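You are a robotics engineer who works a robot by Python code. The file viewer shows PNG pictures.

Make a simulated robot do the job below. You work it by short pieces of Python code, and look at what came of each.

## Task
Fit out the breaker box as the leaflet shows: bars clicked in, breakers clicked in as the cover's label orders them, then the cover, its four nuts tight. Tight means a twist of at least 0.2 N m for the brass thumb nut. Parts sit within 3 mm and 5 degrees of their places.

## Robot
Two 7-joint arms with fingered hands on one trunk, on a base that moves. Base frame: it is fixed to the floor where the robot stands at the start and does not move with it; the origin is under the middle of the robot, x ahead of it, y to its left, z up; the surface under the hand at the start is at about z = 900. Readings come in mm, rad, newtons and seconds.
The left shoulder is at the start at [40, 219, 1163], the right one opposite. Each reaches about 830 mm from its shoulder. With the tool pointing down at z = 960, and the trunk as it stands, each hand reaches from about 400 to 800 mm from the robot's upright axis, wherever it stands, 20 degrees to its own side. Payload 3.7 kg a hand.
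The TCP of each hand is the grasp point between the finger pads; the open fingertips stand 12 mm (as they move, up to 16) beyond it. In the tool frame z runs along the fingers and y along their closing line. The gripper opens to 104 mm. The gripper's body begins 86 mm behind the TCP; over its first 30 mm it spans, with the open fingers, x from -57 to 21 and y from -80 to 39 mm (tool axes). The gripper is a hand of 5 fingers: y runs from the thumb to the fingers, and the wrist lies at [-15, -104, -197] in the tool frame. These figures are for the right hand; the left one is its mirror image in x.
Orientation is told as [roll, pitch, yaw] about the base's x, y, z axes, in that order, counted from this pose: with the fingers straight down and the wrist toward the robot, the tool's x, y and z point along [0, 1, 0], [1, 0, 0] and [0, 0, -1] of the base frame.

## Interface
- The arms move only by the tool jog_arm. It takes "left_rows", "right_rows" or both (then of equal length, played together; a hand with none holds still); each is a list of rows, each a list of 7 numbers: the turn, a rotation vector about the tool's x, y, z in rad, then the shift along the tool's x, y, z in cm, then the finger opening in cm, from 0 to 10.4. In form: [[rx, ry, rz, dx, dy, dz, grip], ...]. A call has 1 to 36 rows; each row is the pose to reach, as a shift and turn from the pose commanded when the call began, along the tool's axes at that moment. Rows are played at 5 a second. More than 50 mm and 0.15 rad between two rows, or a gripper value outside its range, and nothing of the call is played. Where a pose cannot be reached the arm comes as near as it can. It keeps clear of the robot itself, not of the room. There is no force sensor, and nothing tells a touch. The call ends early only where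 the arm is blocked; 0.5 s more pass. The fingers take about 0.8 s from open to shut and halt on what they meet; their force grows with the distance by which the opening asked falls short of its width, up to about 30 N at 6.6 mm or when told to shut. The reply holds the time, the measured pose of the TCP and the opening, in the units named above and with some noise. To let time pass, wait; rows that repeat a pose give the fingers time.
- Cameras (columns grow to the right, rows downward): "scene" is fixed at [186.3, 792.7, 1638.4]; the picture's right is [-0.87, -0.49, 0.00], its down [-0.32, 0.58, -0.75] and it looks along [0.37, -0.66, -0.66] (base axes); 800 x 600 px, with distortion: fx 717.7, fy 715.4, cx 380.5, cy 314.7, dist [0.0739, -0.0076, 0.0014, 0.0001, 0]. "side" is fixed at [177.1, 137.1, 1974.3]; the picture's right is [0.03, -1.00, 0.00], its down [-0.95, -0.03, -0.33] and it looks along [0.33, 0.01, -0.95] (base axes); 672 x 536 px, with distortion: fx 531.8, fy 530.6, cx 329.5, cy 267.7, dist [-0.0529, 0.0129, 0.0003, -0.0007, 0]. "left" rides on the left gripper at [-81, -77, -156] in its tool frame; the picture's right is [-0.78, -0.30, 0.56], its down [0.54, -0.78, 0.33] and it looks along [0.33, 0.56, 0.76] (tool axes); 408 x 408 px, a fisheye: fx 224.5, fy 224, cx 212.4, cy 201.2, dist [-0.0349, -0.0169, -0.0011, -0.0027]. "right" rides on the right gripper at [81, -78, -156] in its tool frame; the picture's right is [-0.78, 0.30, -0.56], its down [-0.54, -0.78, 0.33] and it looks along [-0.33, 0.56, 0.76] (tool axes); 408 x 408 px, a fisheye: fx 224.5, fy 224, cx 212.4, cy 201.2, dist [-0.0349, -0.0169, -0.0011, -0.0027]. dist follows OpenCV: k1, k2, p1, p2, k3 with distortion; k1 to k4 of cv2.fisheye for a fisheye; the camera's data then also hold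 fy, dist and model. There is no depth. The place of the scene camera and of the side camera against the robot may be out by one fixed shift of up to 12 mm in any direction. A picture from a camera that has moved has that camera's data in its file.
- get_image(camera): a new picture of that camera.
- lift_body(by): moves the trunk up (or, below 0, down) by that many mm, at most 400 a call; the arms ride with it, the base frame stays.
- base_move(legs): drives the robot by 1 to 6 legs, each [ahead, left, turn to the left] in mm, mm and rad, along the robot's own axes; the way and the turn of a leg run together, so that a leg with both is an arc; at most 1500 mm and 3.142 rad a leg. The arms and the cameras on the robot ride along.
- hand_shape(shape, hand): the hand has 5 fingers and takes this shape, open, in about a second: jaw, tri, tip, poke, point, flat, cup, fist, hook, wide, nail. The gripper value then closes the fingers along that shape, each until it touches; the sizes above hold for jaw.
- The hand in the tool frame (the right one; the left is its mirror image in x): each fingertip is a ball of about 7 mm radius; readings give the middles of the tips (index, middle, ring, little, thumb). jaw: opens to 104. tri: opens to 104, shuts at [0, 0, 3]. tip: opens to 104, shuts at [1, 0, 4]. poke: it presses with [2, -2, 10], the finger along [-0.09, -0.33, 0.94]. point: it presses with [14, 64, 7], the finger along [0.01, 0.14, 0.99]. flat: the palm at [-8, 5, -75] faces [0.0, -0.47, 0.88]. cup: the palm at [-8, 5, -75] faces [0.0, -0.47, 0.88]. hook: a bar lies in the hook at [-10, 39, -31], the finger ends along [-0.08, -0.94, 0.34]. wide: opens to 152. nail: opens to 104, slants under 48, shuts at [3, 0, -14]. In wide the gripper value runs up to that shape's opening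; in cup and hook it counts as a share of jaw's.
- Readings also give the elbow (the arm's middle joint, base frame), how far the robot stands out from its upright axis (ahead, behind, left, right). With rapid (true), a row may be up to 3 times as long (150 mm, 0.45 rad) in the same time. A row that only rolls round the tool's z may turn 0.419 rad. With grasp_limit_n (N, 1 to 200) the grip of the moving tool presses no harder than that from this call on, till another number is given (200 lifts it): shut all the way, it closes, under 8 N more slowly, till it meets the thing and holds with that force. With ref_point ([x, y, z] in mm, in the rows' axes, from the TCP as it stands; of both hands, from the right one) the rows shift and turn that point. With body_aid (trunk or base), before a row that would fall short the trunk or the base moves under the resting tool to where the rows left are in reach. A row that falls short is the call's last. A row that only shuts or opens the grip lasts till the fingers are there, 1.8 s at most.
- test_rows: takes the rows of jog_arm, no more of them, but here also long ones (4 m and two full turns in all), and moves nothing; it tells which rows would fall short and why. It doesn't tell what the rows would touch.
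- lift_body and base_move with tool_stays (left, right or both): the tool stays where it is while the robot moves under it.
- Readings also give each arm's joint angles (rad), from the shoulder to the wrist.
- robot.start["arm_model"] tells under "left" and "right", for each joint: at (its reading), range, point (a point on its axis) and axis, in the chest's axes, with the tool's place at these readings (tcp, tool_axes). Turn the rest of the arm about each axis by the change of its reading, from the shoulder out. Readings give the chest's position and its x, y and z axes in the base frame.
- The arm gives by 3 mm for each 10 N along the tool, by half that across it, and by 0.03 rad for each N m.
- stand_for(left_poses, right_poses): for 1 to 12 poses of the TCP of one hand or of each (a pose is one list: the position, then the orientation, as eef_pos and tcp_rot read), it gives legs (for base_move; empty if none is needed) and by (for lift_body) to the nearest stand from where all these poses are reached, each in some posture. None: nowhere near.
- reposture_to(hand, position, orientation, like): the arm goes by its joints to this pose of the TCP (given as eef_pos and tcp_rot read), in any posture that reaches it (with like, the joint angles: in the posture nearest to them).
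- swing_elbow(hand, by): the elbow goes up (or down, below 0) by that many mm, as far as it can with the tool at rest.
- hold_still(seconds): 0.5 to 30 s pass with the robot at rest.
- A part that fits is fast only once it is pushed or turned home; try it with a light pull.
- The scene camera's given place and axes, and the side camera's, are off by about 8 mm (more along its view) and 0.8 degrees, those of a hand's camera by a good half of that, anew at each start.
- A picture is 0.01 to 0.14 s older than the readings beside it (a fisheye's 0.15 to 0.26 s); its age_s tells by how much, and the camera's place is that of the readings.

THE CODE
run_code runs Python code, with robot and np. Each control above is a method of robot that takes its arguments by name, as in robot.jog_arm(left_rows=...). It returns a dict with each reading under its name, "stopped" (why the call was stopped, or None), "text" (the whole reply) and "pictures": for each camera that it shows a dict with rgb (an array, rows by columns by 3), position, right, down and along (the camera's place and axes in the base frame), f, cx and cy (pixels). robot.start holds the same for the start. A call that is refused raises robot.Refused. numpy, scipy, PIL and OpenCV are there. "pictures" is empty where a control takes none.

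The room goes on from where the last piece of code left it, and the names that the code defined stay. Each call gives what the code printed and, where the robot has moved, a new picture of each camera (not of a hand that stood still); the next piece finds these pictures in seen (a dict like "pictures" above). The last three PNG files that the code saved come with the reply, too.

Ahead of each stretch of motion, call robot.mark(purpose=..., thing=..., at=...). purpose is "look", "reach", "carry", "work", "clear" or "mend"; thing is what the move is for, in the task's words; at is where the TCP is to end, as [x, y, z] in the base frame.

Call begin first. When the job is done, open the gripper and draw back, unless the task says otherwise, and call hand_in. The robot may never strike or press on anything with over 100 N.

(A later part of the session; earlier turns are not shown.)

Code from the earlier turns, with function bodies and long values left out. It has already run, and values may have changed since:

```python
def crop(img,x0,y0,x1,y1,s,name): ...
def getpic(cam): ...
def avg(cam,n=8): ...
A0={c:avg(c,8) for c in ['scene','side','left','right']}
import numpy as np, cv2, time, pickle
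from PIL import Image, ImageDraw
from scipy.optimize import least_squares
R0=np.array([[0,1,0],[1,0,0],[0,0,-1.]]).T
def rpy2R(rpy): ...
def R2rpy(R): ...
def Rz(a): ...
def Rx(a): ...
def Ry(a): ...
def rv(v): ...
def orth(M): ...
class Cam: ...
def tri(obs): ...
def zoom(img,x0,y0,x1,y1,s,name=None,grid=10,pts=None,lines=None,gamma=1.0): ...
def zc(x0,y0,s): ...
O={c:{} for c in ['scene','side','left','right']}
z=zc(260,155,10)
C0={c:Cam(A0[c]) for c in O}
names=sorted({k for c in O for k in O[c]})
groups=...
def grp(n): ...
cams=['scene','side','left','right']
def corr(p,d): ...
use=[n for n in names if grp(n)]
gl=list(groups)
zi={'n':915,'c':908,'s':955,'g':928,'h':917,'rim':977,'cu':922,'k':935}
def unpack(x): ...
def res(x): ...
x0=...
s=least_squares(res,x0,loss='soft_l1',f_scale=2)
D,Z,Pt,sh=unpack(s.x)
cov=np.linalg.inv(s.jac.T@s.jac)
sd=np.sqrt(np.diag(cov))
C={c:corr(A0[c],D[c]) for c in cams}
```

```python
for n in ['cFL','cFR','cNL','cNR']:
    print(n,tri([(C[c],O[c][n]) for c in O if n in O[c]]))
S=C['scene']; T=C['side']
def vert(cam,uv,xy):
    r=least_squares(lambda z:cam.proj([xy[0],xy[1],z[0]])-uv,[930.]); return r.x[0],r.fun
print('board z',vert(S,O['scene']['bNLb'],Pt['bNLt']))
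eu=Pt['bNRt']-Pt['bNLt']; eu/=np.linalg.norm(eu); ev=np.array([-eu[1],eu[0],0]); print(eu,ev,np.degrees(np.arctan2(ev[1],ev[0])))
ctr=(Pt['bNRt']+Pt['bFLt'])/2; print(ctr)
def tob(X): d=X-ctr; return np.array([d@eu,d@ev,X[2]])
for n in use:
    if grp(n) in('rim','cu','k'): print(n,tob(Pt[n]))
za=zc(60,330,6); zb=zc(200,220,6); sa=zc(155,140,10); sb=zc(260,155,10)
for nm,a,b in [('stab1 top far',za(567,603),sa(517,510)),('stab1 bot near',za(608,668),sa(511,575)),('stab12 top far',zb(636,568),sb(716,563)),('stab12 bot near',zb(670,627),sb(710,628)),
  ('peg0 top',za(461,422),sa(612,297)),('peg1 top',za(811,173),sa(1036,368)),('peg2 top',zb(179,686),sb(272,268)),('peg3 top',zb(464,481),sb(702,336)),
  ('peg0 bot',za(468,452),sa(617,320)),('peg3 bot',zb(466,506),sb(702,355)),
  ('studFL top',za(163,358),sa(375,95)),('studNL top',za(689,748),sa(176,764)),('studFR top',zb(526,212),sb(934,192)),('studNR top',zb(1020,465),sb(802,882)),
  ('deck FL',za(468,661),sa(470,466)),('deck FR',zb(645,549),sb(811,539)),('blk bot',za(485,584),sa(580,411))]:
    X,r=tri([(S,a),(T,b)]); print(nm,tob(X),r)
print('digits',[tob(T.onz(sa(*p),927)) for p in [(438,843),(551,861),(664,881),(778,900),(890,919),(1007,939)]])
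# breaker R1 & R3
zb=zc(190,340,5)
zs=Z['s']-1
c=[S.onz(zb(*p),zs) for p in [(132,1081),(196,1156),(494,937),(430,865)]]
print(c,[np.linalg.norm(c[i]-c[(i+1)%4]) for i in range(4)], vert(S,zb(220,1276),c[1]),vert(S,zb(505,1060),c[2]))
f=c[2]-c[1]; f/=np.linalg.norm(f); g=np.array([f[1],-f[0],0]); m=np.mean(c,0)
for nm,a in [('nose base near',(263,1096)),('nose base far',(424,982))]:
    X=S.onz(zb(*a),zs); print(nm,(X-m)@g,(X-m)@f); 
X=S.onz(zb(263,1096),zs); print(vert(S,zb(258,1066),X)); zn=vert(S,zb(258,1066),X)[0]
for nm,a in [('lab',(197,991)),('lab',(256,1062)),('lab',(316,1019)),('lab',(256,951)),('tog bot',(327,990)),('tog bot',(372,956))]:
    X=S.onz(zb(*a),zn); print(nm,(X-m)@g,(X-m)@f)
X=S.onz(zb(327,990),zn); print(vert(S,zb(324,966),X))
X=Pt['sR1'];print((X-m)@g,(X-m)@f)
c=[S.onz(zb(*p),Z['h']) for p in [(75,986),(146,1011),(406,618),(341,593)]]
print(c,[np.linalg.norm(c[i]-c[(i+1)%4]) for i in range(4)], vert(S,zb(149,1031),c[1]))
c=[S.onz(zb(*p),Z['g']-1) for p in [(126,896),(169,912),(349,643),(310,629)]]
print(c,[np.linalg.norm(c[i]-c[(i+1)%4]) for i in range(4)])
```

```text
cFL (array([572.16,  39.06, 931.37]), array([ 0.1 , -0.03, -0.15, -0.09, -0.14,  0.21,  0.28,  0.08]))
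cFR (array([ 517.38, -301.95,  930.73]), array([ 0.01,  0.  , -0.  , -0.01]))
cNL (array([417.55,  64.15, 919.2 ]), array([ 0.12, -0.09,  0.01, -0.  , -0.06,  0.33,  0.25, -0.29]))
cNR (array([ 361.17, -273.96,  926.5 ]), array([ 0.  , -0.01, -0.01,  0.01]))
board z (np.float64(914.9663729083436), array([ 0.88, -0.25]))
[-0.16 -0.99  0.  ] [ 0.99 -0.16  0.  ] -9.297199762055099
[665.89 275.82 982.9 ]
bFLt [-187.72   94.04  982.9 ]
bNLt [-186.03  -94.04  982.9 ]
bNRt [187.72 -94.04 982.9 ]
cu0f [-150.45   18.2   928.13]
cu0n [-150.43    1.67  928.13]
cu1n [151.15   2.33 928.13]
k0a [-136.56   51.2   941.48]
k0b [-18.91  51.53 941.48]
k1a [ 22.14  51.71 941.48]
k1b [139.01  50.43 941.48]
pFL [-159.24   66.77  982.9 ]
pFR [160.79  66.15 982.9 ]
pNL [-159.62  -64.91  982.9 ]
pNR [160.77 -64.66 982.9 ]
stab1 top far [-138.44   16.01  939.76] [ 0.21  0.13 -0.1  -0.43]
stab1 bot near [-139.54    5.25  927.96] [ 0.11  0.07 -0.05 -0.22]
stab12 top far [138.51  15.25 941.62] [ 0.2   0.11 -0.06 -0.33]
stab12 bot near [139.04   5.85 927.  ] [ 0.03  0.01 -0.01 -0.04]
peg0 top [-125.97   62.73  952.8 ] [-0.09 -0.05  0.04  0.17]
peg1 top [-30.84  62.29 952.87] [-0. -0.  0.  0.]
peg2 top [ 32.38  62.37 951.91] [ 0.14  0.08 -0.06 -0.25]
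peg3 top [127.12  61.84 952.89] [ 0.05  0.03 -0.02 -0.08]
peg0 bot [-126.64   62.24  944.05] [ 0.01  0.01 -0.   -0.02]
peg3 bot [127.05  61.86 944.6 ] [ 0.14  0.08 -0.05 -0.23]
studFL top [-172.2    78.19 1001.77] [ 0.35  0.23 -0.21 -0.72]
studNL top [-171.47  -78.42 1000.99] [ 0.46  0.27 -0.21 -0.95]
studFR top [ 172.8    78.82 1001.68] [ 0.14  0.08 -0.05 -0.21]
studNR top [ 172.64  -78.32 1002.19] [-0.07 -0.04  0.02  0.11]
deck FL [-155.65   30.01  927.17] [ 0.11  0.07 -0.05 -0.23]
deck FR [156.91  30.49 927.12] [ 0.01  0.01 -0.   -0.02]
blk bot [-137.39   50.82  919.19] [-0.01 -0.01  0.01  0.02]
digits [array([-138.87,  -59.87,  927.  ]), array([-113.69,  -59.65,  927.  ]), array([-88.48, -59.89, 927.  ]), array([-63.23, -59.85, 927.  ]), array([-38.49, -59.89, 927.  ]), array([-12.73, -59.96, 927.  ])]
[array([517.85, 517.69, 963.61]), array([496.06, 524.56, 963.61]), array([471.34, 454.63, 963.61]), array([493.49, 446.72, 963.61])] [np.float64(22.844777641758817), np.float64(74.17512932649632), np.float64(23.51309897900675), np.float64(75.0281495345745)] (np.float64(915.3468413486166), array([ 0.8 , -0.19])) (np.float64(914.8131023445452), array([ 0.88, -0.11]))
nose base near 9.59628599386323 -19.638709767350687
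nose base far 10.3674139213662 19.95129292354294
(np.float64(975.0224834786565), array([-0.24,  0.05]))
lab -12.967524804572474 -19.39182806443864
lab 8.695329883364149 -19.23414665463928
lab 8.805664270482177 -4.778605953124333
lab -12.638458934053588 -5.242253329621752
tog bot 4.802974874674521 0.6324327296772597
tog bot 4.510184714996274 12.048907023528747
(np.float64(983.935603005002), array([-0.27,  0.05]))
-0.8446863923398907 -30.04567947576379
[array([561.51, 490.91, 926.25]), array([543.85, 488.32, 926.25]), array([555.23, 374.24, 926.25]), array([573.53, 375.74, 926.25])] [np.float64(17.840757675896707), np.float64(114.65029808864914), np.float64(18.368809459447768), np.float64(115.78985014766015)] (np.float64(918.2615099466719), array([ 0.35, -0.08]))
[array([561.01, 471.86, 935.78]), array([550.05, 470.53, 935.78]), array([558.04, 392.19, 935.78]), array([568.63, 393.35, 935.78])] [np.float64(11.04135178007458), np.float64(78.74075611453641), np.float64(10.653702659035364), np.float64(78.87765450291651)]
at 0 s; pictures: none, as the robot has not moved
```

```python
lib2=r'''
def box_edges(b,which='tvb'):
    x0,x1,y0,y1,z0,z1=b; E=[]
    c=[(x0,y0),(x1,y0),(x1,y1),(x0,y1)]
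    for i in range(4):
        p,q=c[i],c[(i+1)%4]
        if 't' in which: E.append([(*p,z1),(*q,z1)])
        if 'b' in which: E.append([(*p,z0),(*q,z0)])
        if 'v' in which: E.append([(*p,z0),(*p,z1)])
    return E
def circ(x,y,z,r,n=10):
    a=np.arange(n+1)*2*np.pi/n; r=r/np.cos(np.pi/n)
    P=np.stack([x+r*np.cos(a),y+r*np.sin(a),z+0*a],1)
    return [[tuple(P[i]),tuple(P[i+1])] for i in range(n)]
def m_brk(p,dbl=False):
    e=p['pitch']/2 if dbl else 0
    w=p['bw']/2+e; l=p['bl']/2; h=p['bh']; nw=p['nw']/2+e; tw=p['tw']/2+e
    B=[(-w,w,-l,l,0,h),(-nw,nw,p['n0'],p['n1'],h,p['nh']),(-tw,tw,p['t0'],p['t1'],p['nh'],p['th'])]
    E=box_edges(B[0])+box_edges(B[1],'tv')+box_edges(B[2],'tv')
    E+=[[(-nw,p['n0'],h),(nw,p['n0'],h)],[(-nw,p['n1'],h),(nw,p['n1'],h)]]
    E+=box_edges((-p['lw']/2-e,p['lw']/2+e,p['l0'],p['l1'],0,p['nh']+.2),'t')
    E+=box_edges(B[2],'b')
    for x in ([-e,e] if dbl else [0]): E+=circ(x,p['sy'],h+p['sz'],p['sr'])
    return B,E,[]
def m_bar(p):
    B=[(-p['al']/2,p['al']/2,-p['aw']/2,p['aw']/2,0,p['ah']),(-p['ml']/2,p['ml']/2,-p['mw']/2,p['mw']/2,p['ah'],p['mh'])]
    E=box_edges(B[0])+box_edges(B[1])
    D=[(s*p['peg']/2,0,p['ah'],2.8) for s in(-1,1)]+[(i*p['gp'],0,p['mh']+p['gz'],2.8) for i in range(-3,4)]
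    return B,E,D
def m_box(p):
    L=p['L']/2; W=p['W']/2; H=p['H']; t=p['wt']; pu=p['pu']; pv=p['pv']; fz=p['fz']
    B=[(-L,L,-W,-W+t,0,H),(-L,L,W-t,W,0,H),(-L,-L+t,-W,W,0,H),(L-t,L,-W,W,0,H),(-L,L,-W,W,0,fz)]
    E=box_edges((-L,L,-W,W,0,H))
    E+=[[(-pu,s*(W-t),H),(pu,s*(W-t),H)] for s in(-1,1)]+[[(s*(L-t),-pv,H),(s*(L-t),pv,H)] for s in(-1,1)]
    D=[]
    for a in(-1,1):
        for b in(-1,1):
            B.append((*sorted([a*pu,a*L]),*sorted([b*pv,b*W]),0,H))
            E+=[[(a*pu,b*pv,H),(a*(L-t),b*pv,H)],[(a*pu,b*pv,H),(a*pu,b*(W-t),H)],[(a*pu,b*pv,fz),(a*pu,b*pv,H)]]
            B.append((a*p['su']-2.2,a*p['su']+2.2,b*p['sv']-2.2,b*p['sv']+2.2,H,H+p['sh']))
        k=(a*p['ku']-p['kl']/2,a*p['ku']+p['kl']/2,p['kv']-p['kw']/2,p['kv']+p['kw']/2,fz,p['kh']); B.append(k); E+=box_edges(k)
        for b in(-1,1):
            x=a*p['ku']+b*p['peg']/2; B.append((x-2.2,x+2.2,p['kv']-2.2,p['kv']+2.2,p['kh'],p['kh']+8))
    d=(-p['dl']/2,p['dl']/2,p['d0'],p['d1'],fz,p['dh']); B.append(d); E+=box_edges(d)
    c=(-p['cl']/2,p['cl']/2,p['cv']-p['cw']/2,p['cv']+p['cw']/2,p['dh']-1,p['dh']+p['ch']); E+=box_edges(c,'t')
    for i in range(12):
        x=(i-5.5)*p['pitch']; s=(x-p['xt']/2,x+p['xt']/2,p['cv']-p['xl']/2,p['cv']+p['xl']/2,p['dh']+p['ch'],p['dh']+p['xh']); B.append(s); E+=box_edges(s)
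    return B,E,D
def m_cover(p):
    L=p['CL']/2; W=p['CW']/2; t=p['CT']
    B=[(-L,L,-W,p['w0'],0,t),(-L,L,p['w1'],W,0,t),(-L,-p['wl']/2,-W,W,0,t),(p['wl']/2,L,-W,W,0,t)]
    E=box_edges((-L,L,-W,W,0,t),'t')+box_edges((-p['wl']/2,p['wl']/2,p['w0'],p['w1'],0,t),'t')
    h=(-p['hl']/2,p['hl']/2,p['hv']-p['hw']/2,p['hv']+p['hw']/2,p['hz']-p['ht'],p['hz']); B.append(h); E+=box_edges(h)
    for s in(-1,1): B.append((*sorted([s*p['hl']/2,s*(p['hl']/2-8)]),h[2],h[3],t,h[4]))
    D=[(a*p['su'],b*p['sv'],t,3.5) for a in(-1,1) for b in(-1,1)]
    return B,E,D
def m_nut(p):
    r=p['ur']; B=[(-r*.92,r*.92,-r*.4,r*.4,p['u0'],p['uh']),(-r*.4,r*.4,-r*.92,r*.92,p['u0'],p['uh']),(-r*.7,r*.7,-r*.7,r*.7,0,p['uh'])]
    return B,circ(0,0,p['uh'],r,16),[(0,0,p['uh'],2.5)]
def model(o,p):
    if o=='box': return m_box(p)
    if o=='cover': return m_cover(p)
    if o[0]=='n': return m_nut(p)
    if o in('gbar','wbar'): return m_bar(p)
    return m_brk(p,o=='Y')
def mkind(o): return o if o in('box','cover','Y') else 'n' if o[0]=='n' else 'bar' if o.endswith('bar') else 'brk'
def toolpose(rd,h): return rpy2R(rd[h+'_tcp_rot']),np.array(rd[h+'_eef_pos'],float)
def boxpose(p): return Rz(p['box.a']),np.array([p['box.x'],p['box.y'],p['z0']+p['box.z']])
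def pose(spec,p,view=None):
    k=spec[0]; n=spec[1]
    g=lambda s:p.get(n+'.'+s,0.)
    R=Rz(g('a')); t=np.array([g('x'),g('y'),g('z')])
    if g('rx') or g('ry'): R=R@rv([g('rx'),g('ry'),0])
    if k=='table': return R,t+[0,0,p['z0']]
    if k=='box':
        Rb,tb=boxpose(p); return Rb@R,tb+Rb@t
    if k=='hand':
        Rt,tt=vtool(view,spec[2],p); Rt=Rt@R0.T@Rz(-np.pi/2)
        return Rt@R,tt+Rt@t
def vtool(view,h,p):
    Rt,tt=view['tool'][h]; n='%s.%s.'%(view['st'],h)
    if n+'x' in p:
        return rv([p[n+'rx'],p[n+'ry'],p[n+'rz']])@Rt, tt+[p[n+'x'],p[n+'y'],p[n+'z']]
    return Rt,tt
def vcam(view,p):
    c=view['c0']; n=view['cam']+'.'
    d=np.array([p[n+k] for k in('x','y','z','rx','ry','rz')])
    if view['cam'] in('left','right'):
        Rt,tt=vtool(view,view['cam'],p); Rm,tm=MOUNT[view['cam']]
        R=Rt@Rm; pos=tt+Rt@tm
    else: R=c.R; pos=c.pos
    cc=Cam.__new__(Cam); cc.__dict__.update(c.__dict__); cc.pos=pos+R@d[:3]; cc.R=R@rv(d[3:])
    cc.fx=c.fx*(1+p.get(n+'f',0)); cc.fy=c.fy*(1+p.get(n+'f',0)); cc.cx=c.cx+p.get(n+'cx',0); cc.cy=c.cy+p.get(n+'cy',0)
    return cc
def hand_caps(rd,h):
    Rt,tt=toolpose(rd,h); m=np.array([1 if h=='right' else -1,1,1]); W=lambda q:tt+Rt@(np.array(q,float)*m)
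    tips=np.array(rd[h+'_fingertips'])*m; Cp=[]
    wr=W([-15,-104,-197])
    Cp+=[(np.array(rd[h+'_elbow']),wr,58),(wr,W([-15,-55,-130]),46),(W([-2,-45,-120]),W([3,18,-84]),22),(W([-32,-45,-120]),W([-36,15,-88]),22),(W([-16,-45,-120]),W([-16,18,-84]),24),(W([81,-78,-156])-Rt@np.array([-.33*m[0],.56,.76])*22,W([20,-90,-175]),-24)]
    for i,kx in enumerate([8,-11,-28,-45]):
        k=np.array([kx,22,-80.]); t=tips[i]; d=t-k; L=np.linalg.norm(d); tot=[94,96,92,76][i]
        n=np.array([0,d[2],-d[1]])/max(np.hypot(d[1],d[2]),1); mid=(k+t)/2+n*np.sqrt(max(tot**2-L**2,0))/2*.85
        Cp+=[(W(k),W(mid),11.5),(W(mid),W(t),10)]
    t=tips[4]; k=np.array([2,-38,-98.]); mid=(k+t)/2+[0,-12,0]
    Cp+=[(W(k),W(mid),16),(W(mid),W(t),11)]
    sh=np.array(rd['chest position'])+np.array(rd['chest axes']).T@[39,219 if h=='left' else -219,0]
    Cp.append((sh,np.array(rd[h+'_elbow']),62))
    return Cp
def occluded(cpos,X,boxes,caps,own=None):
    occ=np.zeros(len(X),bool)
    for R,t,B in boxes:
        o=R.T@(cpos-t); d=(X-cpos)@R; inv=1/np.where(np.abs(d)<1e-9,1e-9,d)
        for b in B:
            lo=np.array(b[0::2])+.12; hi=np.array(b[1::2])-.12
            a=(lo-o)*inv; c=(hi-o)*inv
            t0=np.minimum(a,c).max(1); t1=np.maximum(a,c).min(1)
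            occ|=(t0<t1)&(t0<1)&(t1>0)
    d=X-cpos; dd=(d*d).sum(1)
    for a,b,r in caps:
        if r<0:
            if np.linalg.norm(a-cpos)<40: continue
            r=-r
        for s in np.linspace(0,1,max(2,int(np.linalg.norm(b-a)/r*2)+1)):
            q=a+(b-a)*s-cpos; u=np.clip(d@q/dd,0,1)
            occ|=(np.linalg.norm(d*u[:,None]-q,axis=1)<r)&(u>0)
    return occ
def vscene(view,p):
    out={}
    for o,spec in view['state'].items():
        R,t=pose(spec,p,view); B,E,D=model(o,p); out[o]=(R,t,B,np.array(E,float),np.array(D,float).reshape(-1,4))
    return out
def samp(img,uv):
    sh=uv.shape[:-1]; u=uv.reshape(-1,2).astype(np.float32); out=[]
    for i in range(0,len(u),30000):
        q=u[i:i+30000]; out.append(cv2.remap(img,q[None,:,0],q[None,:,1],cv2.INTER_CUBIC,borderMode=cv2.BORDER_REPLICATE)[0])
    return np.concatenate(out).reshape(*sh,-1)
def measure(view,p,objs=None,rng=2.0,step=2.5,minsep=None,thr=5):
    cam=vcam(view,p); sc=vscene(view,p); boxes=[(v[0],v[1],v[2]) for v in sc.values()]
    caps=view['caps']; Hh,Ww=view['img'].shape[:2]; rec=[]
    if minsep is None: minsep=3.2 if cam.fish else 2.3
    for o,(R,t,B,E,D) in sc.items():
        Ew=E@R.T+t; uv=cam.proj(Ew); ln=np.linalg.norm(uv[:,1]-uv[:,0],axis=1)
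        ok=((Ew-cam.pos)@cam.R[:,2]).min(1)>10
        isc=np.linalg.norm(E[:,1]-E[:,0],axis=1)<5.9
        isc&=(np.abs(E[:,1,2]-E[:,0,2])<1e-6)&(mkind(o)!='box')
        ii=[];tt=[];use=[]
        for i in np.where(ok&(ln<900))[0]:
            if isc[i]: ii.append(i); tt.append(.5); use.append(True); continue
            n=int(np.ceil(ln[i]/.7))+1; s=np.linspace(0,1,n+1)
            k=max(1,int(round(step/.7))); u=(np.arange(n+1)%k==(n//2)%k)&(s*ln[i]>1.8)&((1-s)*ln[i]>1.8)
            ii+=[i]*(n+1); tt+=list(s); use+=list(u)
        if not ii: continue
        ii=np.array(ii); tt=np.array(tt); use=np.array(use); X=Ew[ii,0]*(1-tt[:,None])+Ew[ii,1]*tt[:,None]
        q=cam.proj(X); dX=(Ew[ii,1]-Ew[ii,0]); dX/=np.linalg.norm(dX,axis=1,keepdims=True)+1e-9
        tg=cam.proj(X+dX*.3)-q; tg/=np.linalg.norm(tg,axis=1,keepdims=True)+1e-12
        v=(q[:,0]>4)&(q[:,0]<Ww-5)&(q[:,1]>4)&(q[:,1]<Hh-5)
        if cam.fish: v&=np.hypot(q[:,0]-cam.cx,q[:,1]-cam.cy)<222
        if v.any(): v[v]=~occluded(cam.pos,X[v],boxes,caps)
        rec.append((o,ii[v],tt[v],use[v],q[v],tg[v],isc[ii[v]]))
    from scipy.spatial import cKDTree
    allq=np.concatenate([r[4] for r in rec]); allid=np.concatenate([np.where(r[6],9999,r[1])+10000*k for k,r in enumerate(rec)]); tree=cKDTree(allq)
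    view['vis']=allq
    if objs is None: M={}
    else: M={k:v for k,v in view.get('M',{}).items() if k not in objs}
    img=view['img']; ss=np.arange(-rng-1,rng+1.01,.25)
    for k,(o,ii,tt,use,q,tg,isc) in enumerate(rec):
        if objs is not None and o not in objs: continue
        ids=np.where(isc,9999,ii)+10000*k
        for j in np.where(use)[0]:
            nb=tree.query_ball_point(q[j],minsep)
            nb=[m for m in nb if allid[m]!=ids[j]]
            if nb:
                d=allq[nb]-q[j]; dn=np.abs(d[:,0]*tg[j,1]-d[:,1]*tg[j,0]); dt=np.abs(d@tg[j])
                if ((dn>.35)&(dt<1.2)).any(): use[j]=False
        ii,tt,q,tg,isc=ii[use],tt[use],q[use],tg[use],isc[use]; m={}
        if len(ii):
            n=np.stack([-tg[:,1],tg[:,0]],1); wd=np.where(isc,.3,1.)[:,None,None]
            pr=sum(samp(img,q[:,None]+n[:,None]*ss[None,:,None]+tg[:,None]*w*wd) for w in(-1,0,1))/3
            g=np.linalg.norm(pr[:,4:]-pr[:,:-4],axis=2); sg=ss[2:-2]
            pk=(g[:,1:-1]>=g[:,:-2])&(g[:,1:-1]>=g[:,2:])
            sco=np.where(pk,g[:,1:-1]*np.exp(-.5*(sg[1:-1]/(rng*.8))**2),0); j=sco.argmax(1)+1; r=np.arange(len(j))
            a,b,c=g[r,j-1],g[r,j],g[r,j+1]; off=sg[j]+.25*np.clip(.5*(a-c)/np.minimum(a-2*b+c,-1e-6),-1,1)
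            ok=(sco.max(1)>0)&(b>thr)&(np.abs(off)<rng)
            m=dict(i=ii[ok],t=tt[ok],q=(q+n*off[:,None])[ok],n=n[ok],w=np.minimum(b[ok]/30,1)**.7)
        R,t,B,E,D=sc[o]
        if len(D):
            X=D[:,:3]@R.T+t; di=[];dq=[]
            for j in range(len(D)):
                if (X[j]-cam.pos)@cam.R[:,2]<10: continue
                ring=X[j]+np.array([[1,0,0],[0,1,0],[-1,0,0],[0,-1,0]])@R.T*D[j,3]*1.1+R[:,2]*.2
                c0=cam.proj(X[j])
                if not(6<c0[0]<Ww-7 and 6<c0[1]<Hh-7) or (cam.fish and np.hypot(c0[0]-cam.cx,c0[1]-cam.cy)>220) or occluded(cam.pos,ring,boxes,caps).any(): continue
                u=cam.proj(ring); A=np.stack([u[0]-u[2],u[1]-u[3]],1)/2/1.1
                c1=blob(img,c0,A,gold=(mkind(o)=='bar' and j>=2))
                if c1 is not None and np.linalg.norm(c1-c0)<rng: di.append(j); dq.append(c1)
            if di: m.update(di=np.array(di),dq=np.array(dq))
        if m: M[o]=m
    view['M']=M
def blob(img,c0,A,gold=False):
    Sg=A@A.T*.45+np.eye(2)*.7; Si=np.linalg.inv(Sg); r=int(np.ceil(np.sqrt(np.linalg.eigvalsh(Sg)[-1])*2.4))+1
    x,y=int(round(c0[0])),int(round(c0[1]))
    if x<r or y<r or x+r>=img.shape[1] or y+r>=img.shape[0]: return None
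    P=img[y-r:y+r+1,x-r:x+r+1]; P=P[...,2]-P[...,0] if gold else P.mean(2)
    yy,xx=np.mgrid[y-r:y+r+1,x-r:x+r+1]; U=np.stack([xx.ravel(),yy.ravel()],1).astype(float); v=P.ravel()
    d=U-c0; m=np.einsum('ij,jk,ik->i',d,Si,d)<5.0
    if m.sum()<8: return None
    U=U[m]; v=v[m]
    def f(q):
        d=U-q[:2]; return q[2]-q[3]*np.exp(-.5*(np.einsum('ij,jk,ik->i',d,Si,d)*q[4])**1.3)-v
    s=least_squares(f,[c0[0],c0[1],v.max(),v.max()-v.min(),1.],bounds=([-1e4,-1e4,-1e4,0,.3],[1e4,1e4,1e4,1e3,5]),max_nfev=30)
    if s.x[3]<12 or np.std(s.fun)>.22*s.x[3]: return None
    return s.x[:2]
def vres(view,p,objs=None,mc=None):
    cam=vcam(view,p); r=[]
    if mc is None: mc={}
    sg=view.get('sg',.5 if cam.fish else .4)
    for o,m in view['M'].items():
        if objs is not None and o not in objs: continue
        k=mkind(o)
        if k not in mc:
            B,E,D=model(o,p); mc[k]=(np.array(E,float),np.array(D,float).reshape(-1,4))
        E,D=mc[k]; R,t=pose(view['state'][o],p,view)
        if 'i' in m and len(m['i']):
            X=(E[m['i'],0]*(1-m['t'][:,None])+E[m['i'],1]*m['t'][:,None])@R.T+t
            r.append(((cam.proj(X)-m['q'])*m['n']).sum(1)*m['w']/sg)
        if 'di' in m: r.append((cam.proj(D[m['di'],:3]@R.T+t)-m['dq']).ravel()/sg*2)
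    for n,uv in view.get('pts',{}).items():
        if objs is None or 'pts' in objs: r.append((cam.proj([p[n+'.x'],p[n+'.y'],p[n+'.z']])-uv)/sg*2)
    return np.concatenate(r) if r else np.zeros(0)
class Trk(dict):
    def __getitem__(s,k): s.u.add(k); return dict.__getitem__(s,k)
    def get(s,k,d=None): s.u.add(k); return dict.get(s,k,d)
def pstep(k): return 1e-5 if k.split('.')[-1] in('a','rx','ry','rz','f') else 1e-2
def solve(views,p,free,prior={},objs=None,iters=3,extra=None,c=1.0):
    free=[k for k in free]; ix={k:i for i,k in enumerate(free)}; n=len(free)
    for it in range(iters):
        Hs=np.zeros((n,n)); g=np.zeros(n); N=0; tot=0
        for v in views:
            tp=Trk(p); tp.u=set(); r0=vres(v,tp,objs)
            if not len(r0): continue
            ks=[k for k in free if k in tp.u]; J=np.zeros((len(r0),len(ks))); mc={}; vres(v,p,objs,mc)
            for j,k in enumerate(ks):
                h=pstep(k); o=p[k]; p[k]=o+h; J[:,j]=(vres(v,p,objs,mc if '.' in k else None)-r0)/h; p[k]=o
            w=1/(1+(r0/c)**2); id_=[ix[k] for k in ks]
            Hs[np.ix_(id_,id_)]+=J.T@(J*w[:,None]); g[id_]+=J.T@(r0*w); N+=len(r0); tot+=np.minimum(np.abs(r0),3).sum()
        if extra is not None:
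            tp=Trk(p); tp.u=set(); r0=extra(tp); ks=[k for k in free if k in tp.u]; J=np.zeros((len(r0),len(ks)))
            for j,k in enumerate(ks):
                h=pstep(k); o=p[k]; p[k]=o+h; J[:,j]=(extra(p)-r0)/h; p[k]=o
            id_=[ix[k] for k in ks]; Hs[np.ix_(id_,id_)]+=J.T@J; g[id_]+=J.T@r0
        for k in free:
            m,s=prior.get(k,(p[k],pstep(k)*(1e4 if pstep(k)<1e-3 else 500))); Hs[ix[k],ix[k]]+=1/s**2; g[ix[k]]+=(p[k]-m)/s**2
        d=-np.linalg.solve(Hs,g)
        for k in free: p[k]+=d[ix[k]]
    sd=dict(zip(free,np.sqrt(np.diag(np.linalg.inv(Hs)))))
    return sd,N,tot/max(N,1)
def overlay(view,p,box,s,name,gamma=.7,meas=False,caps=False,objs=None):
    cam=vcam(view,p); sc=vscene(view,p); boxes=[(v[0],v[1],v[2]) for v in sc.values()]
    im=zoom(view['rgb'],*box,s,None,gamma=gamma,grid=20); x0,y0=int(box[0]),int(box[1])
    def dot(q,col,r=0):
        u=np.round((q-[x0,y0]+.5)*s-.5).astype(int); ok=(u[:,0]>=1)&(u[:,1]>=1)&(u[:,0]<im.shape[1]-1)&(u[:,1]<im.shape[0]-1); u=u[ok]
        for dx in range(0,r+1):
            for dy in range(0,r+1): im[u[:,1]+dy,u[:,0]+dx]=col
    for o,(R,t,B,E,D) in sc.items():
        if objs is not None and o not in objs: continue
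        E=list(E)
        for d in D: E+=circ(*d)
        if o=='box':
            for b in B:
                if abs(b[1]-b[0]-4.4)<1e-6: E+=box_edges(b)
        Ew=np.array(E,float)@R.T+t; X=[]
        for e in Ew:
            n=int(min(np.linalg.norm(np.diff(cam.proj(e),axis=0))*s/3,1500))+2; X.append(e[0]+np.linspace(0,1,n)[:,None]*(e[1]-e[0]))
        X=np.concatenate(X); X=X[(X-cam.pos)@cam.R[:,2]>5]
        if len(X): X=X[~occluded(cam.pos,X,boxes,view['caps'] if caps else [])]; dot(cam.proj(X),(0,255,255),0 if s<5 else 1)
    if meas:
        for o,m in view.get('M',{}).items():
            if 'q' in m: dot(m['q'],(255,0,255),2)
            if 'dq' in m: dot(m['dq'],(255,0,0),3)
    if name: Image.fromarray(im).save(name)
    return im
def mkview(pic,cam,rd,state,st):
    return dict(cam=cam,c0=Cam(pic),rgb=pic['rgb'],img=pic['rgb'].astype(np.float32),rd=rd,state=dict(state),st=st,
      tool={h:toolpose(rd,h) for h in('left','right')},caps=hand_caps(rd,'left')+hand_caps(rd,'right'),M={})
'''
open('lib2.py','w').write(lib2); exec(lib2)
# readings, averaged
r=robot.get_image(camera='left'); print(r.keys()); 
for i in range(4):
    r=robot.get_image(camera='left'); p_=r['pictures']['left']; print(r.get('left_eef_pos'),r.get('left_tcp_rot'),p_['position'],np.array2string(p_['right'],precision=4),p_['age_s'])
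import os; print(os.cpu_count())
```

```text
dict_keys(['stopped', 'text', 'taken', 'pictures'])
None None [ 273.3  216.5 1341.3] [-0.2945 -0.7778 -0.5553] 0.187
None None [ 273.3  216.5 1341.3] [-0.2945 -0.7778 -0.5553] 0.187
None None [ 273.3  216.5 1341.3] [-0.2945 -0.7778 -0.5553] 0.187
None None [ 273.3  216.5 1341.3] [-0.2945 -0.7778 -0.5553] 0.187
2
at 0 s; pictures: none, as the robot has not moved
```

```python
rd0={k:v for k,v in robot.start.items() if k not in('pictures','arm_model')}
MOUNT={}
for h in('left','right'):
    Rt,tt=toolpose(rd0,h); c=Cam(A0[h]); MOUNT[h]=(Rt.T@c.R,Rt.T@(c.pos-tt)); print(h,np.round(MOUNT[h][0].T,4).tolist(),MOUNT[h][1])
p=dict(z0=915.,pitch=25.25,bw=23.5,bl=75.,bh=48.5,nw=22.,n0=-19.6,n1=20.,nh=60.,tw=15.,t0=0.5,t1=12.,th=68.5,lw=21.5,l0=-19.3,l1=-5.,sy=-30.,sz=1.,sr=4.5,
 al=115.,aw=18.,ah=11.,ml=78.8,mw=11.,mh=21.,peg=95.3,gp=10.92,gz=.8,
 L=374.,W=188.,H=68.,wt=2.,pu=160.1,pv=65.6,fz=3.,su=172.6,sv=79.,sh=19.,ku=79.1,kl=117.,kv=62.3,kw=22.,kh=28.,dl=312.5,d0=-70.,d1=30.,dh=12.,cl=301.5,cv=10.3,cw=16.4,ch=1.,xt=3.,xl=12.,xh=14.,
 CL=374.,CW=188.,CT=2.,wl=306.,w0=-41.,w1=2.,hl=80.,hv=25.,hw=10.,hz=35.,ht=8.,ur=13.,u0=5.,uh=14.5)
for c in cams:
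    for k,v in zip(('x','y','z','rx','ry','rz'),D[c]): p[c+'.'+k]=v
p.update({'box.x':ctr[0]-.1,'box.y':ctr[1]-.4,'box.z':0.,'box.a':np.radians(-99.3)})
# object frame: x = right, y = forward ; yaw a: y axis direction = a+90deg
def setobj(n,x,y,a,z=0.): p.update({n+'.x':x,n+'.y':y,n+'.a':a,n+'.z':z})
togs={'R1':(S,zc(190,340,5)(324,926)),'G1':(S,zc(190,340,5)(523,713)),'R2':(T,zc(130,235,6)(693,98)),'R3':(T,zc(130,235,6)(981,177)),'G2':(T,zc(130,235,6)(806,371)),'Y':(S,zc(190,340,5)(797,468)),
 'B1':(T,zc(350,180,6)(289,97)),'B2':(T,zc(350,180,6)(622,184)),'B3':(T,zc(350,180,6)(853,170)),'R4':(T,zc(350,180,6)(871,338)),'B4':(T,zc(350,180,6)(1238,285))}
Pt['sY']=(Pt['sYa']+Pt['sYb'])/2
state={'box':('table','box')}
for n,(c,uv) in togs.items():
    X=c.onz(uv,983.5); f=(X-Pt['s'+n])[:2]; f/=np.linalg.norm(f); m=Pt['s'+n][:2]+30*f
    setobj(n,m[0],m[1],np.arctan2(f[1],f[0])-np.pi/2); state[n]=('table',n); print(n,m,np.degrees(np.arctan2(f[1],f[0])))
for n,k in(('gbar','gh'),('wbar','wh')):
    m=(Pt[k+'0']+Pt[k+'1'])/2; f=Pt[k+'1']-Pt[k+'0']; setobj(n,m[0],m[1],np.arctan2(f[1],f[0])); state[n]=('table',n)
for n in('n1','n2','n3','n4'): setobj(n,*Pt[n][:2],0.); state[n]=('table',n)
setobj('cover',467.,-118.,np.radians(80.8),8.); p['cover.rx']=-0.075; p['cover.ry']=0.; state['cover']=('table','cover')
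V={}
for c in cams: V['s0'+c]=mkview(A0[c],c,rd0,state,'s0')
overlay(V['s0scene'],p,(60,140,560,600),2.6,'a.png',caps=True)
overlay(V['s0side'],p,(130,135,580,370),3,'b.png',caps=True)
overlay(V['s0right'],p,(0,50,300,350),4,'c.png',caps=True)
```

```text
left [[-0.7775, -0.2946, 0.5557], [0.5331, -0.7775, 0.3337], [0.3337, 0.5557, 0.7615]] [ -79.32  -78.53 -155.52]
right [[-0.7768, 0.2972, -0.5552], [-0.5346, -0.7773, 0.3317], [-0.333, 0.5545, 0.7627]] [  81.16  -76.52 -156.06]
R1 [497.23 485.11] -105.9948812055857
G1 [482.83 415.12] 2.9752475810205445
R2 [546.84 301.86] 82.66710466079797
R3 [521.78 215.11] -96.17868966931893
G2 [457.69 262.97] 165.458789099196
Y [473.93 326.49] 162.24784452698154
B1 [678.7   -4.54] 136.98429387803316
B2 [ 637.62 -115.46] 1.0262805867299487
B3 [ 649.12 -199.86] 59.203779524053154
R4 [ 588.98 -190.25] -90.70299300124009
B4 [ 614.97 -323.28] -150.10050892191234
at 0 s; pictures: a.png, b.png, c.png
```

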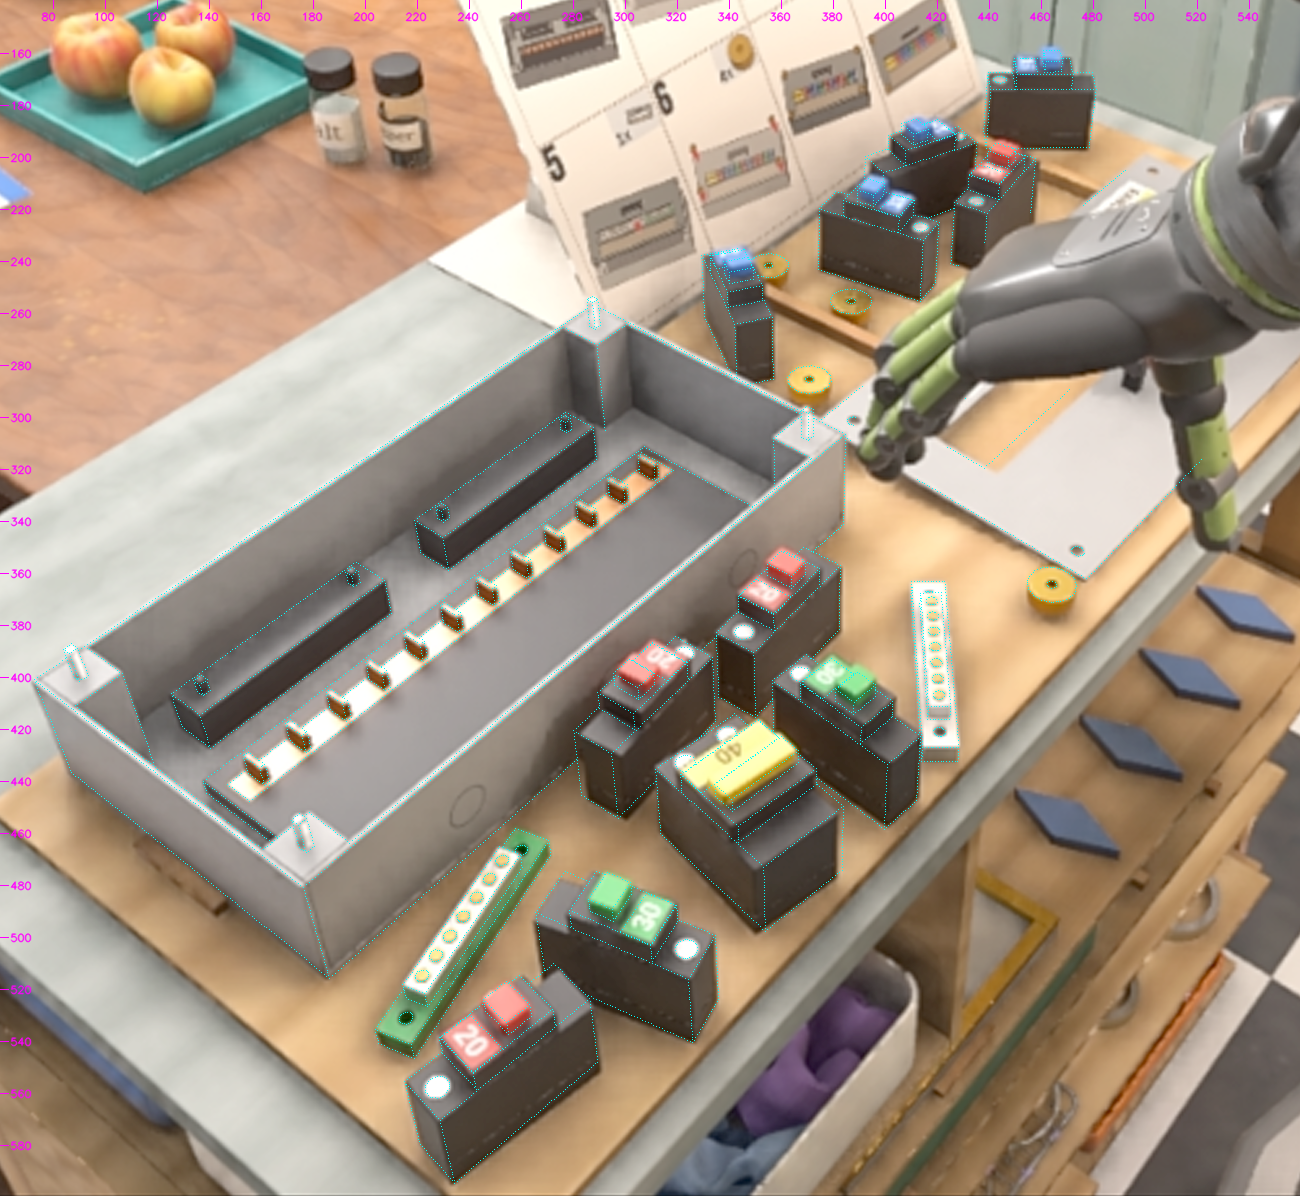

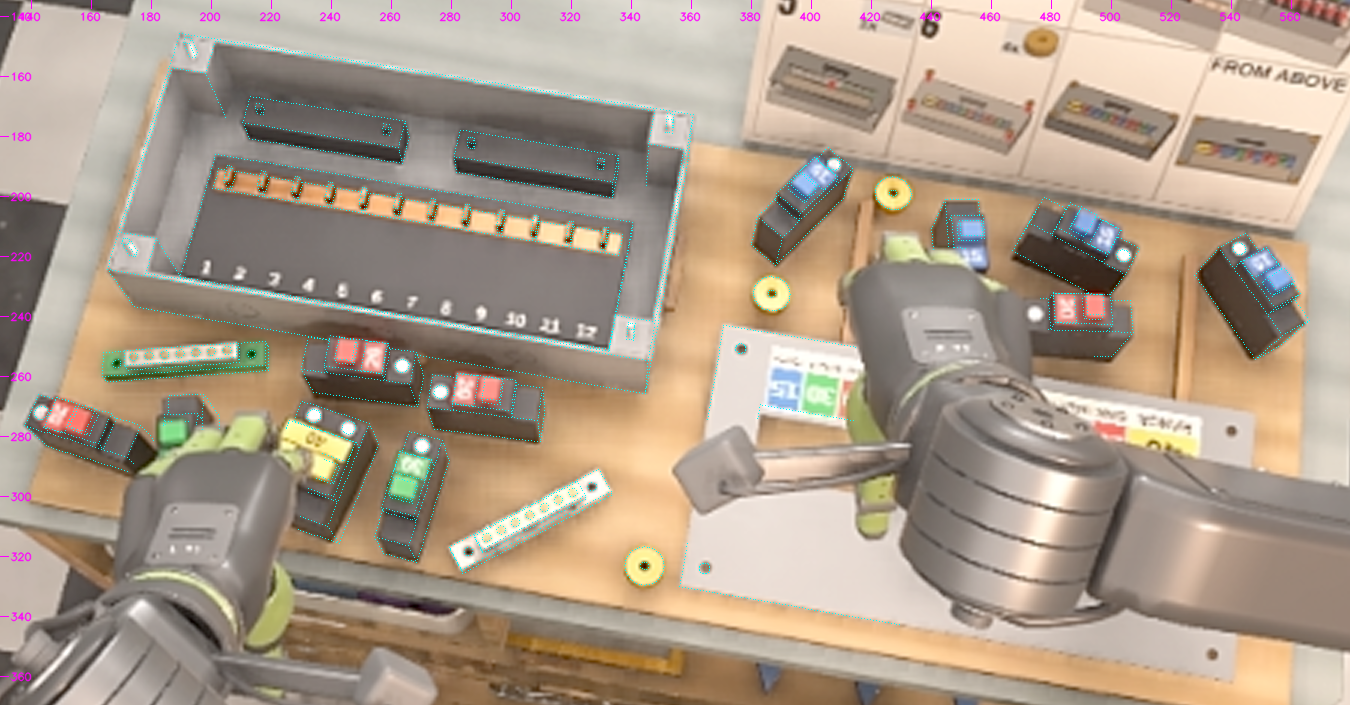

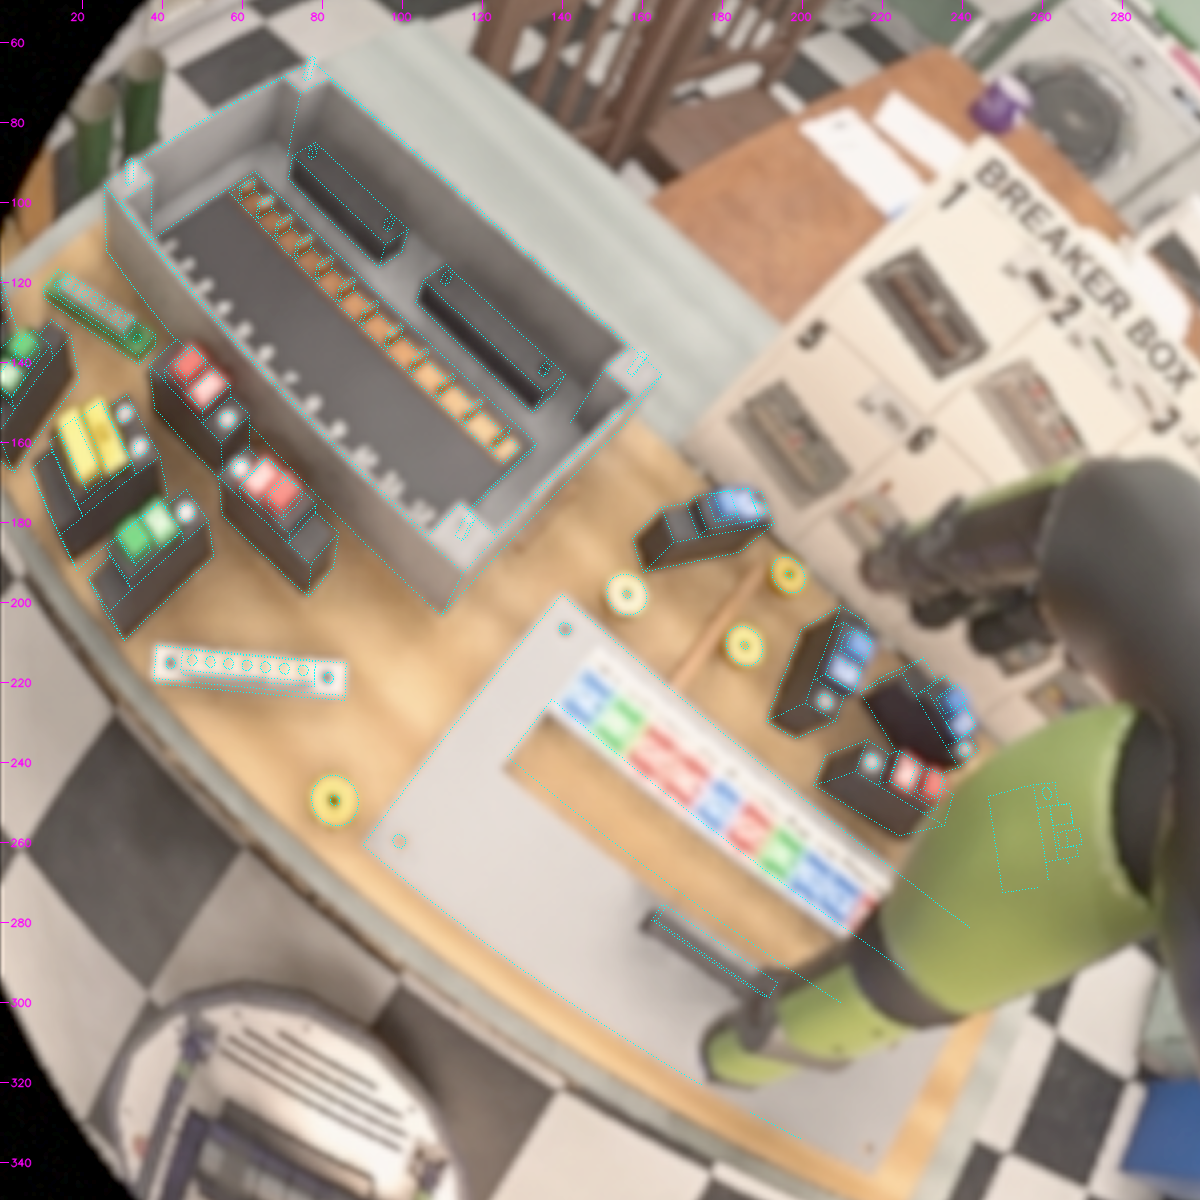

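```python
Mx=np.diag([-1,1,1.])
Rl,Rr=MOUNT['left'][0],MOUNT['right'][0]
Rm=orth((Rr+Mx@Rl@np.diag([-1,1,1.]))/2); print(np.round(Rm.T,4).tolist())
MOUNT={'right':(Rm,np.array([81,-77.5,-156.])),'left':(Mx@Rm@np.diag([-1,1,1.]),np.array([-81,-77.5,-156.]))}
def tool_from_cam(pic,h):
    c=Cam(pic); Rt=c.R@MOUNT[h][0].T; return Rt,c.pos-Rt@MOUNT[h][1]
for v in V.values():
    for h in('left','right'): v['tool'][h]=tool_from_cam(A0[h],h)
for h in('left','right'): print(R2rpy(V['s0left']['tool'][h][0])*1000,V['s0left']['tool'][h][1])
# thumb joints of the left hand, from the scene picture, taken in the plane x=0 of the tool
Rt,tt=V['s0left']['tool']['left']; z=zc(370,180,5)
for nm,uv,x in [('mcp',(745,578),0),('ip',(775,735),0),('tip',(790,820),0),('base',(735,490),0),('little mcp',(300,490),42),('little pip',(215,590),42),('little dip',(140,655),42),('ring mcp',(280,425),28),('ring pip',(165,540),28),('ring dip',(120,635),28)]:
    d=Rt.T@S.ray(z(*uv)); o=Rt.T@(S.pos-tt); print(nm,o+d*(x-o[0])/d[0])
p.update(w1=7.,hv=29.)
dims='pitch bw bl bh nw n0 n1 nh tw t0 t1 th lw l0 l1 sy sz sr al aw ah ml mw mh peg gp gz L W H wt pu pv fz su sv ku kl kv kw kh dl d1 dh cl cv cw xt xl xh CL CW wl w0 w1 ur uh'.split()
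camk=[c+'.'+k for c in cams for k in('x','y','z','rx','ry','rz')]
objk=[o+'.'+k for o in state for k in(('x','y') if o[0]=='n' else('x','y','a'))]+['cover.z','cover.rx','cover.ry']
prior={k:(p[k],1.0) for k in dims}
for c in cams:
    sp=[6,6,9] if c in('scene','side') else [2.7,2.7,4]
    for k,s_ in zip('xyz',sp): prior[c+'.'+k]=(0,s_); prior[c+'.r'+k]=(0,.009 if c in('scene','side') else .005)
t0=time.time()
for rng in(2.0,1.5,1.2):
    for v in V.values(): measure(v,p,rng=rng)
    sd,N,e=solve(list(V.values()),p,dims+camk+objk+['z0'],prior,iters=2); print(N,e,time.time()-t0)
print({k:round(float(p[k]),2) for k in dims+['z0']})
for c in cams: print(c,np.array([p[c+'.'+k]*(1000 if k[0]=='r' else 1) for k in('x','y','z','rx','ry','rz')]),np.array([sd[c+'.'+k]*(1000 if k[0]=='r' else 1) for k in('x','y','z','rx','ry','rz')]))
for o in state: print(o,np.round([p[o+'.x'],p[o+'.y'],np.degrees(p[o+'.a'])+90,sd[o+'.x'],sd[o+'.y']],2))
print(p['cover.z'],p['cover.rx'],p['cover.ry'],sd['z0'])
overlay(V['s0scene'],p,(60,240,440,600),3.5,'a.png',caps=True,meas=True)
overlay(V['s0left'],p,(140,30,408,270),4.5,'b.png',caps=True,meas=True)
```

```text
[[-0.7771, 0.2959, -0.5554], [-0.5338, -0.7774, 0.3327], [-0.3333, 0.5551, 0.7621]]
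[-0.16 -0.14  1.86] [ 350.67  297.62 1185.3 ]
[-2.16  1.14  1.85] [ 425.87    2.51 1248.79]
mcp [  0.   -41.78 -55.27]
ip [  0.   -52.36 -22.16]
tip [  0.   -58.1   -3.34]
base [ -0.   -37.27 -73.5 ]
little mcp [ 42.    26.72 -77.79]
little pip [ 42.    41.78 -48.93]
little dip [ 42.    56.27 -27.17]
ring mcp [ 28.    37.37 -78.52]
ring pip [ 28.    58.86 -43.65]
ring dip [ 28.    67.53 -16.7 ]
4198 0.6493228553925483 14.622862339019775
4177 0.49813687272901036 29.765697956085205
4159 0.4615421230813701 44.68239665031433
{'pitch': 25.11, 'bw': 23.74, 'bl': 74.57, 'bh': 48.68, 'nw': 22.61, 'n0': -19.7, 'n1': 20.37, 'nh': 62.23, 'tw': 15.4, 't0': -1.3, 't1': 11.46, 'th': 71.81, 'lw': 21.48, 'l0': -19.09, 'l1': -4.7, 'sy': -29.64, 'sz': 1.3, 'sr': 4.91, 'al': 114.72, 'aw': 17.84, 'ah': 11.29, 'ml': 78.42, 'mw': 11.68, 'mh': 20.71, 'peg': 93.96, 'gp': 10.86, 'gz': 1.61, 'L': 374.13, 'W': 188.02, 'H': 67.98, 'wt': 2.0, 'pu': 159.28, 'pv': 65.4, 'fz': 4.08, 'su': 172.33, 'sv': 78.28, 'ku': 79.18, 'kl': 118.04, 'kv': 61.17, 'kw': 22.71, 'kh': 28.59, 'dl': 312.49, 'd1': 29.94, 'dh': 12.21, 'cl': 300.85, 'cv': 9.95, 'cw': 16.15, 'xt': 4.0, 'xl': 12.98, 'xh': 13.38, 'CL': 375.9, 'CW': 187.85, 'wl': 304.13, 'w0': -41.33, 'w1': 10.52, 'ur': 12.7, 'uh': 14.87, 'z0': 916.01}
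scene [ 1.63 -8.7  -0.5  -0.95 15.41 -1.77] [2.02 1.73 1.89 0.56 1.84 1.63]
side [ 1.89 -2.05 -3.69 -4.44  5.86  9.47] [1.75 1.74 2.22 1.34 1.39 2.25]
left [ 4.18  3.36  0.4  -4.48  0.23  1.23] [1.48 1.22 1.77 1.76 1.5  1.9 ]
right [ 0.48 -5.04  0.5   3.98  3.6  -1.91] [1.48 1.26 1.79 1.9  1.73 1.96]
box [665.62 275.11  -9.21   1.09   1.08]
R1 [ 495.45  485.79 -109.43    1.31    1.09]
G1 [482.3  416.91   6.4    1.21   1.05]
R2 [544.86 301.49  86.31   1.08   1.02]
R3 [520.85 215.88 -97.47   1.02   0.99]
G2 [457.27 262.46 166.93   1.05   1.  ]
Y [474.41 328.52 158.47   1.1    1.01]
B1 [677.5   -4.53 137.27   1.09   1.1 ]
B2 [ 636.38 -114.71    0.64    1.18    1.11]
B3 [ 646.26 -197.81   65.75    1.29    1.18]
R4 [ 586.51 -189.54  -93.57    1.27    1.14]
B4 [ 613.87 -321.18 -153.41    1.49    1.24]
gbar [559.37 431.47   5.26   1.23   1.07]
wbar [447.69 184.08  29.5    1.01   0.98]
n1 [415.23 106.56  90.     1.01   1.  ]
n2 [614.7   17.62  90.     1.06   1.05]
n3 [629.84 -64.82  90.     1.15   1.11]
n4 [695.65 -72.62  90.     1.17   1.15]
cover [ 467.17 -118.05  170.71    1.18    1.04]
8.818834162837502 -0.07682647846628976 0.005986367918671707 2.075097254193276
at 0 s; pictures: a.png, b.png
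```

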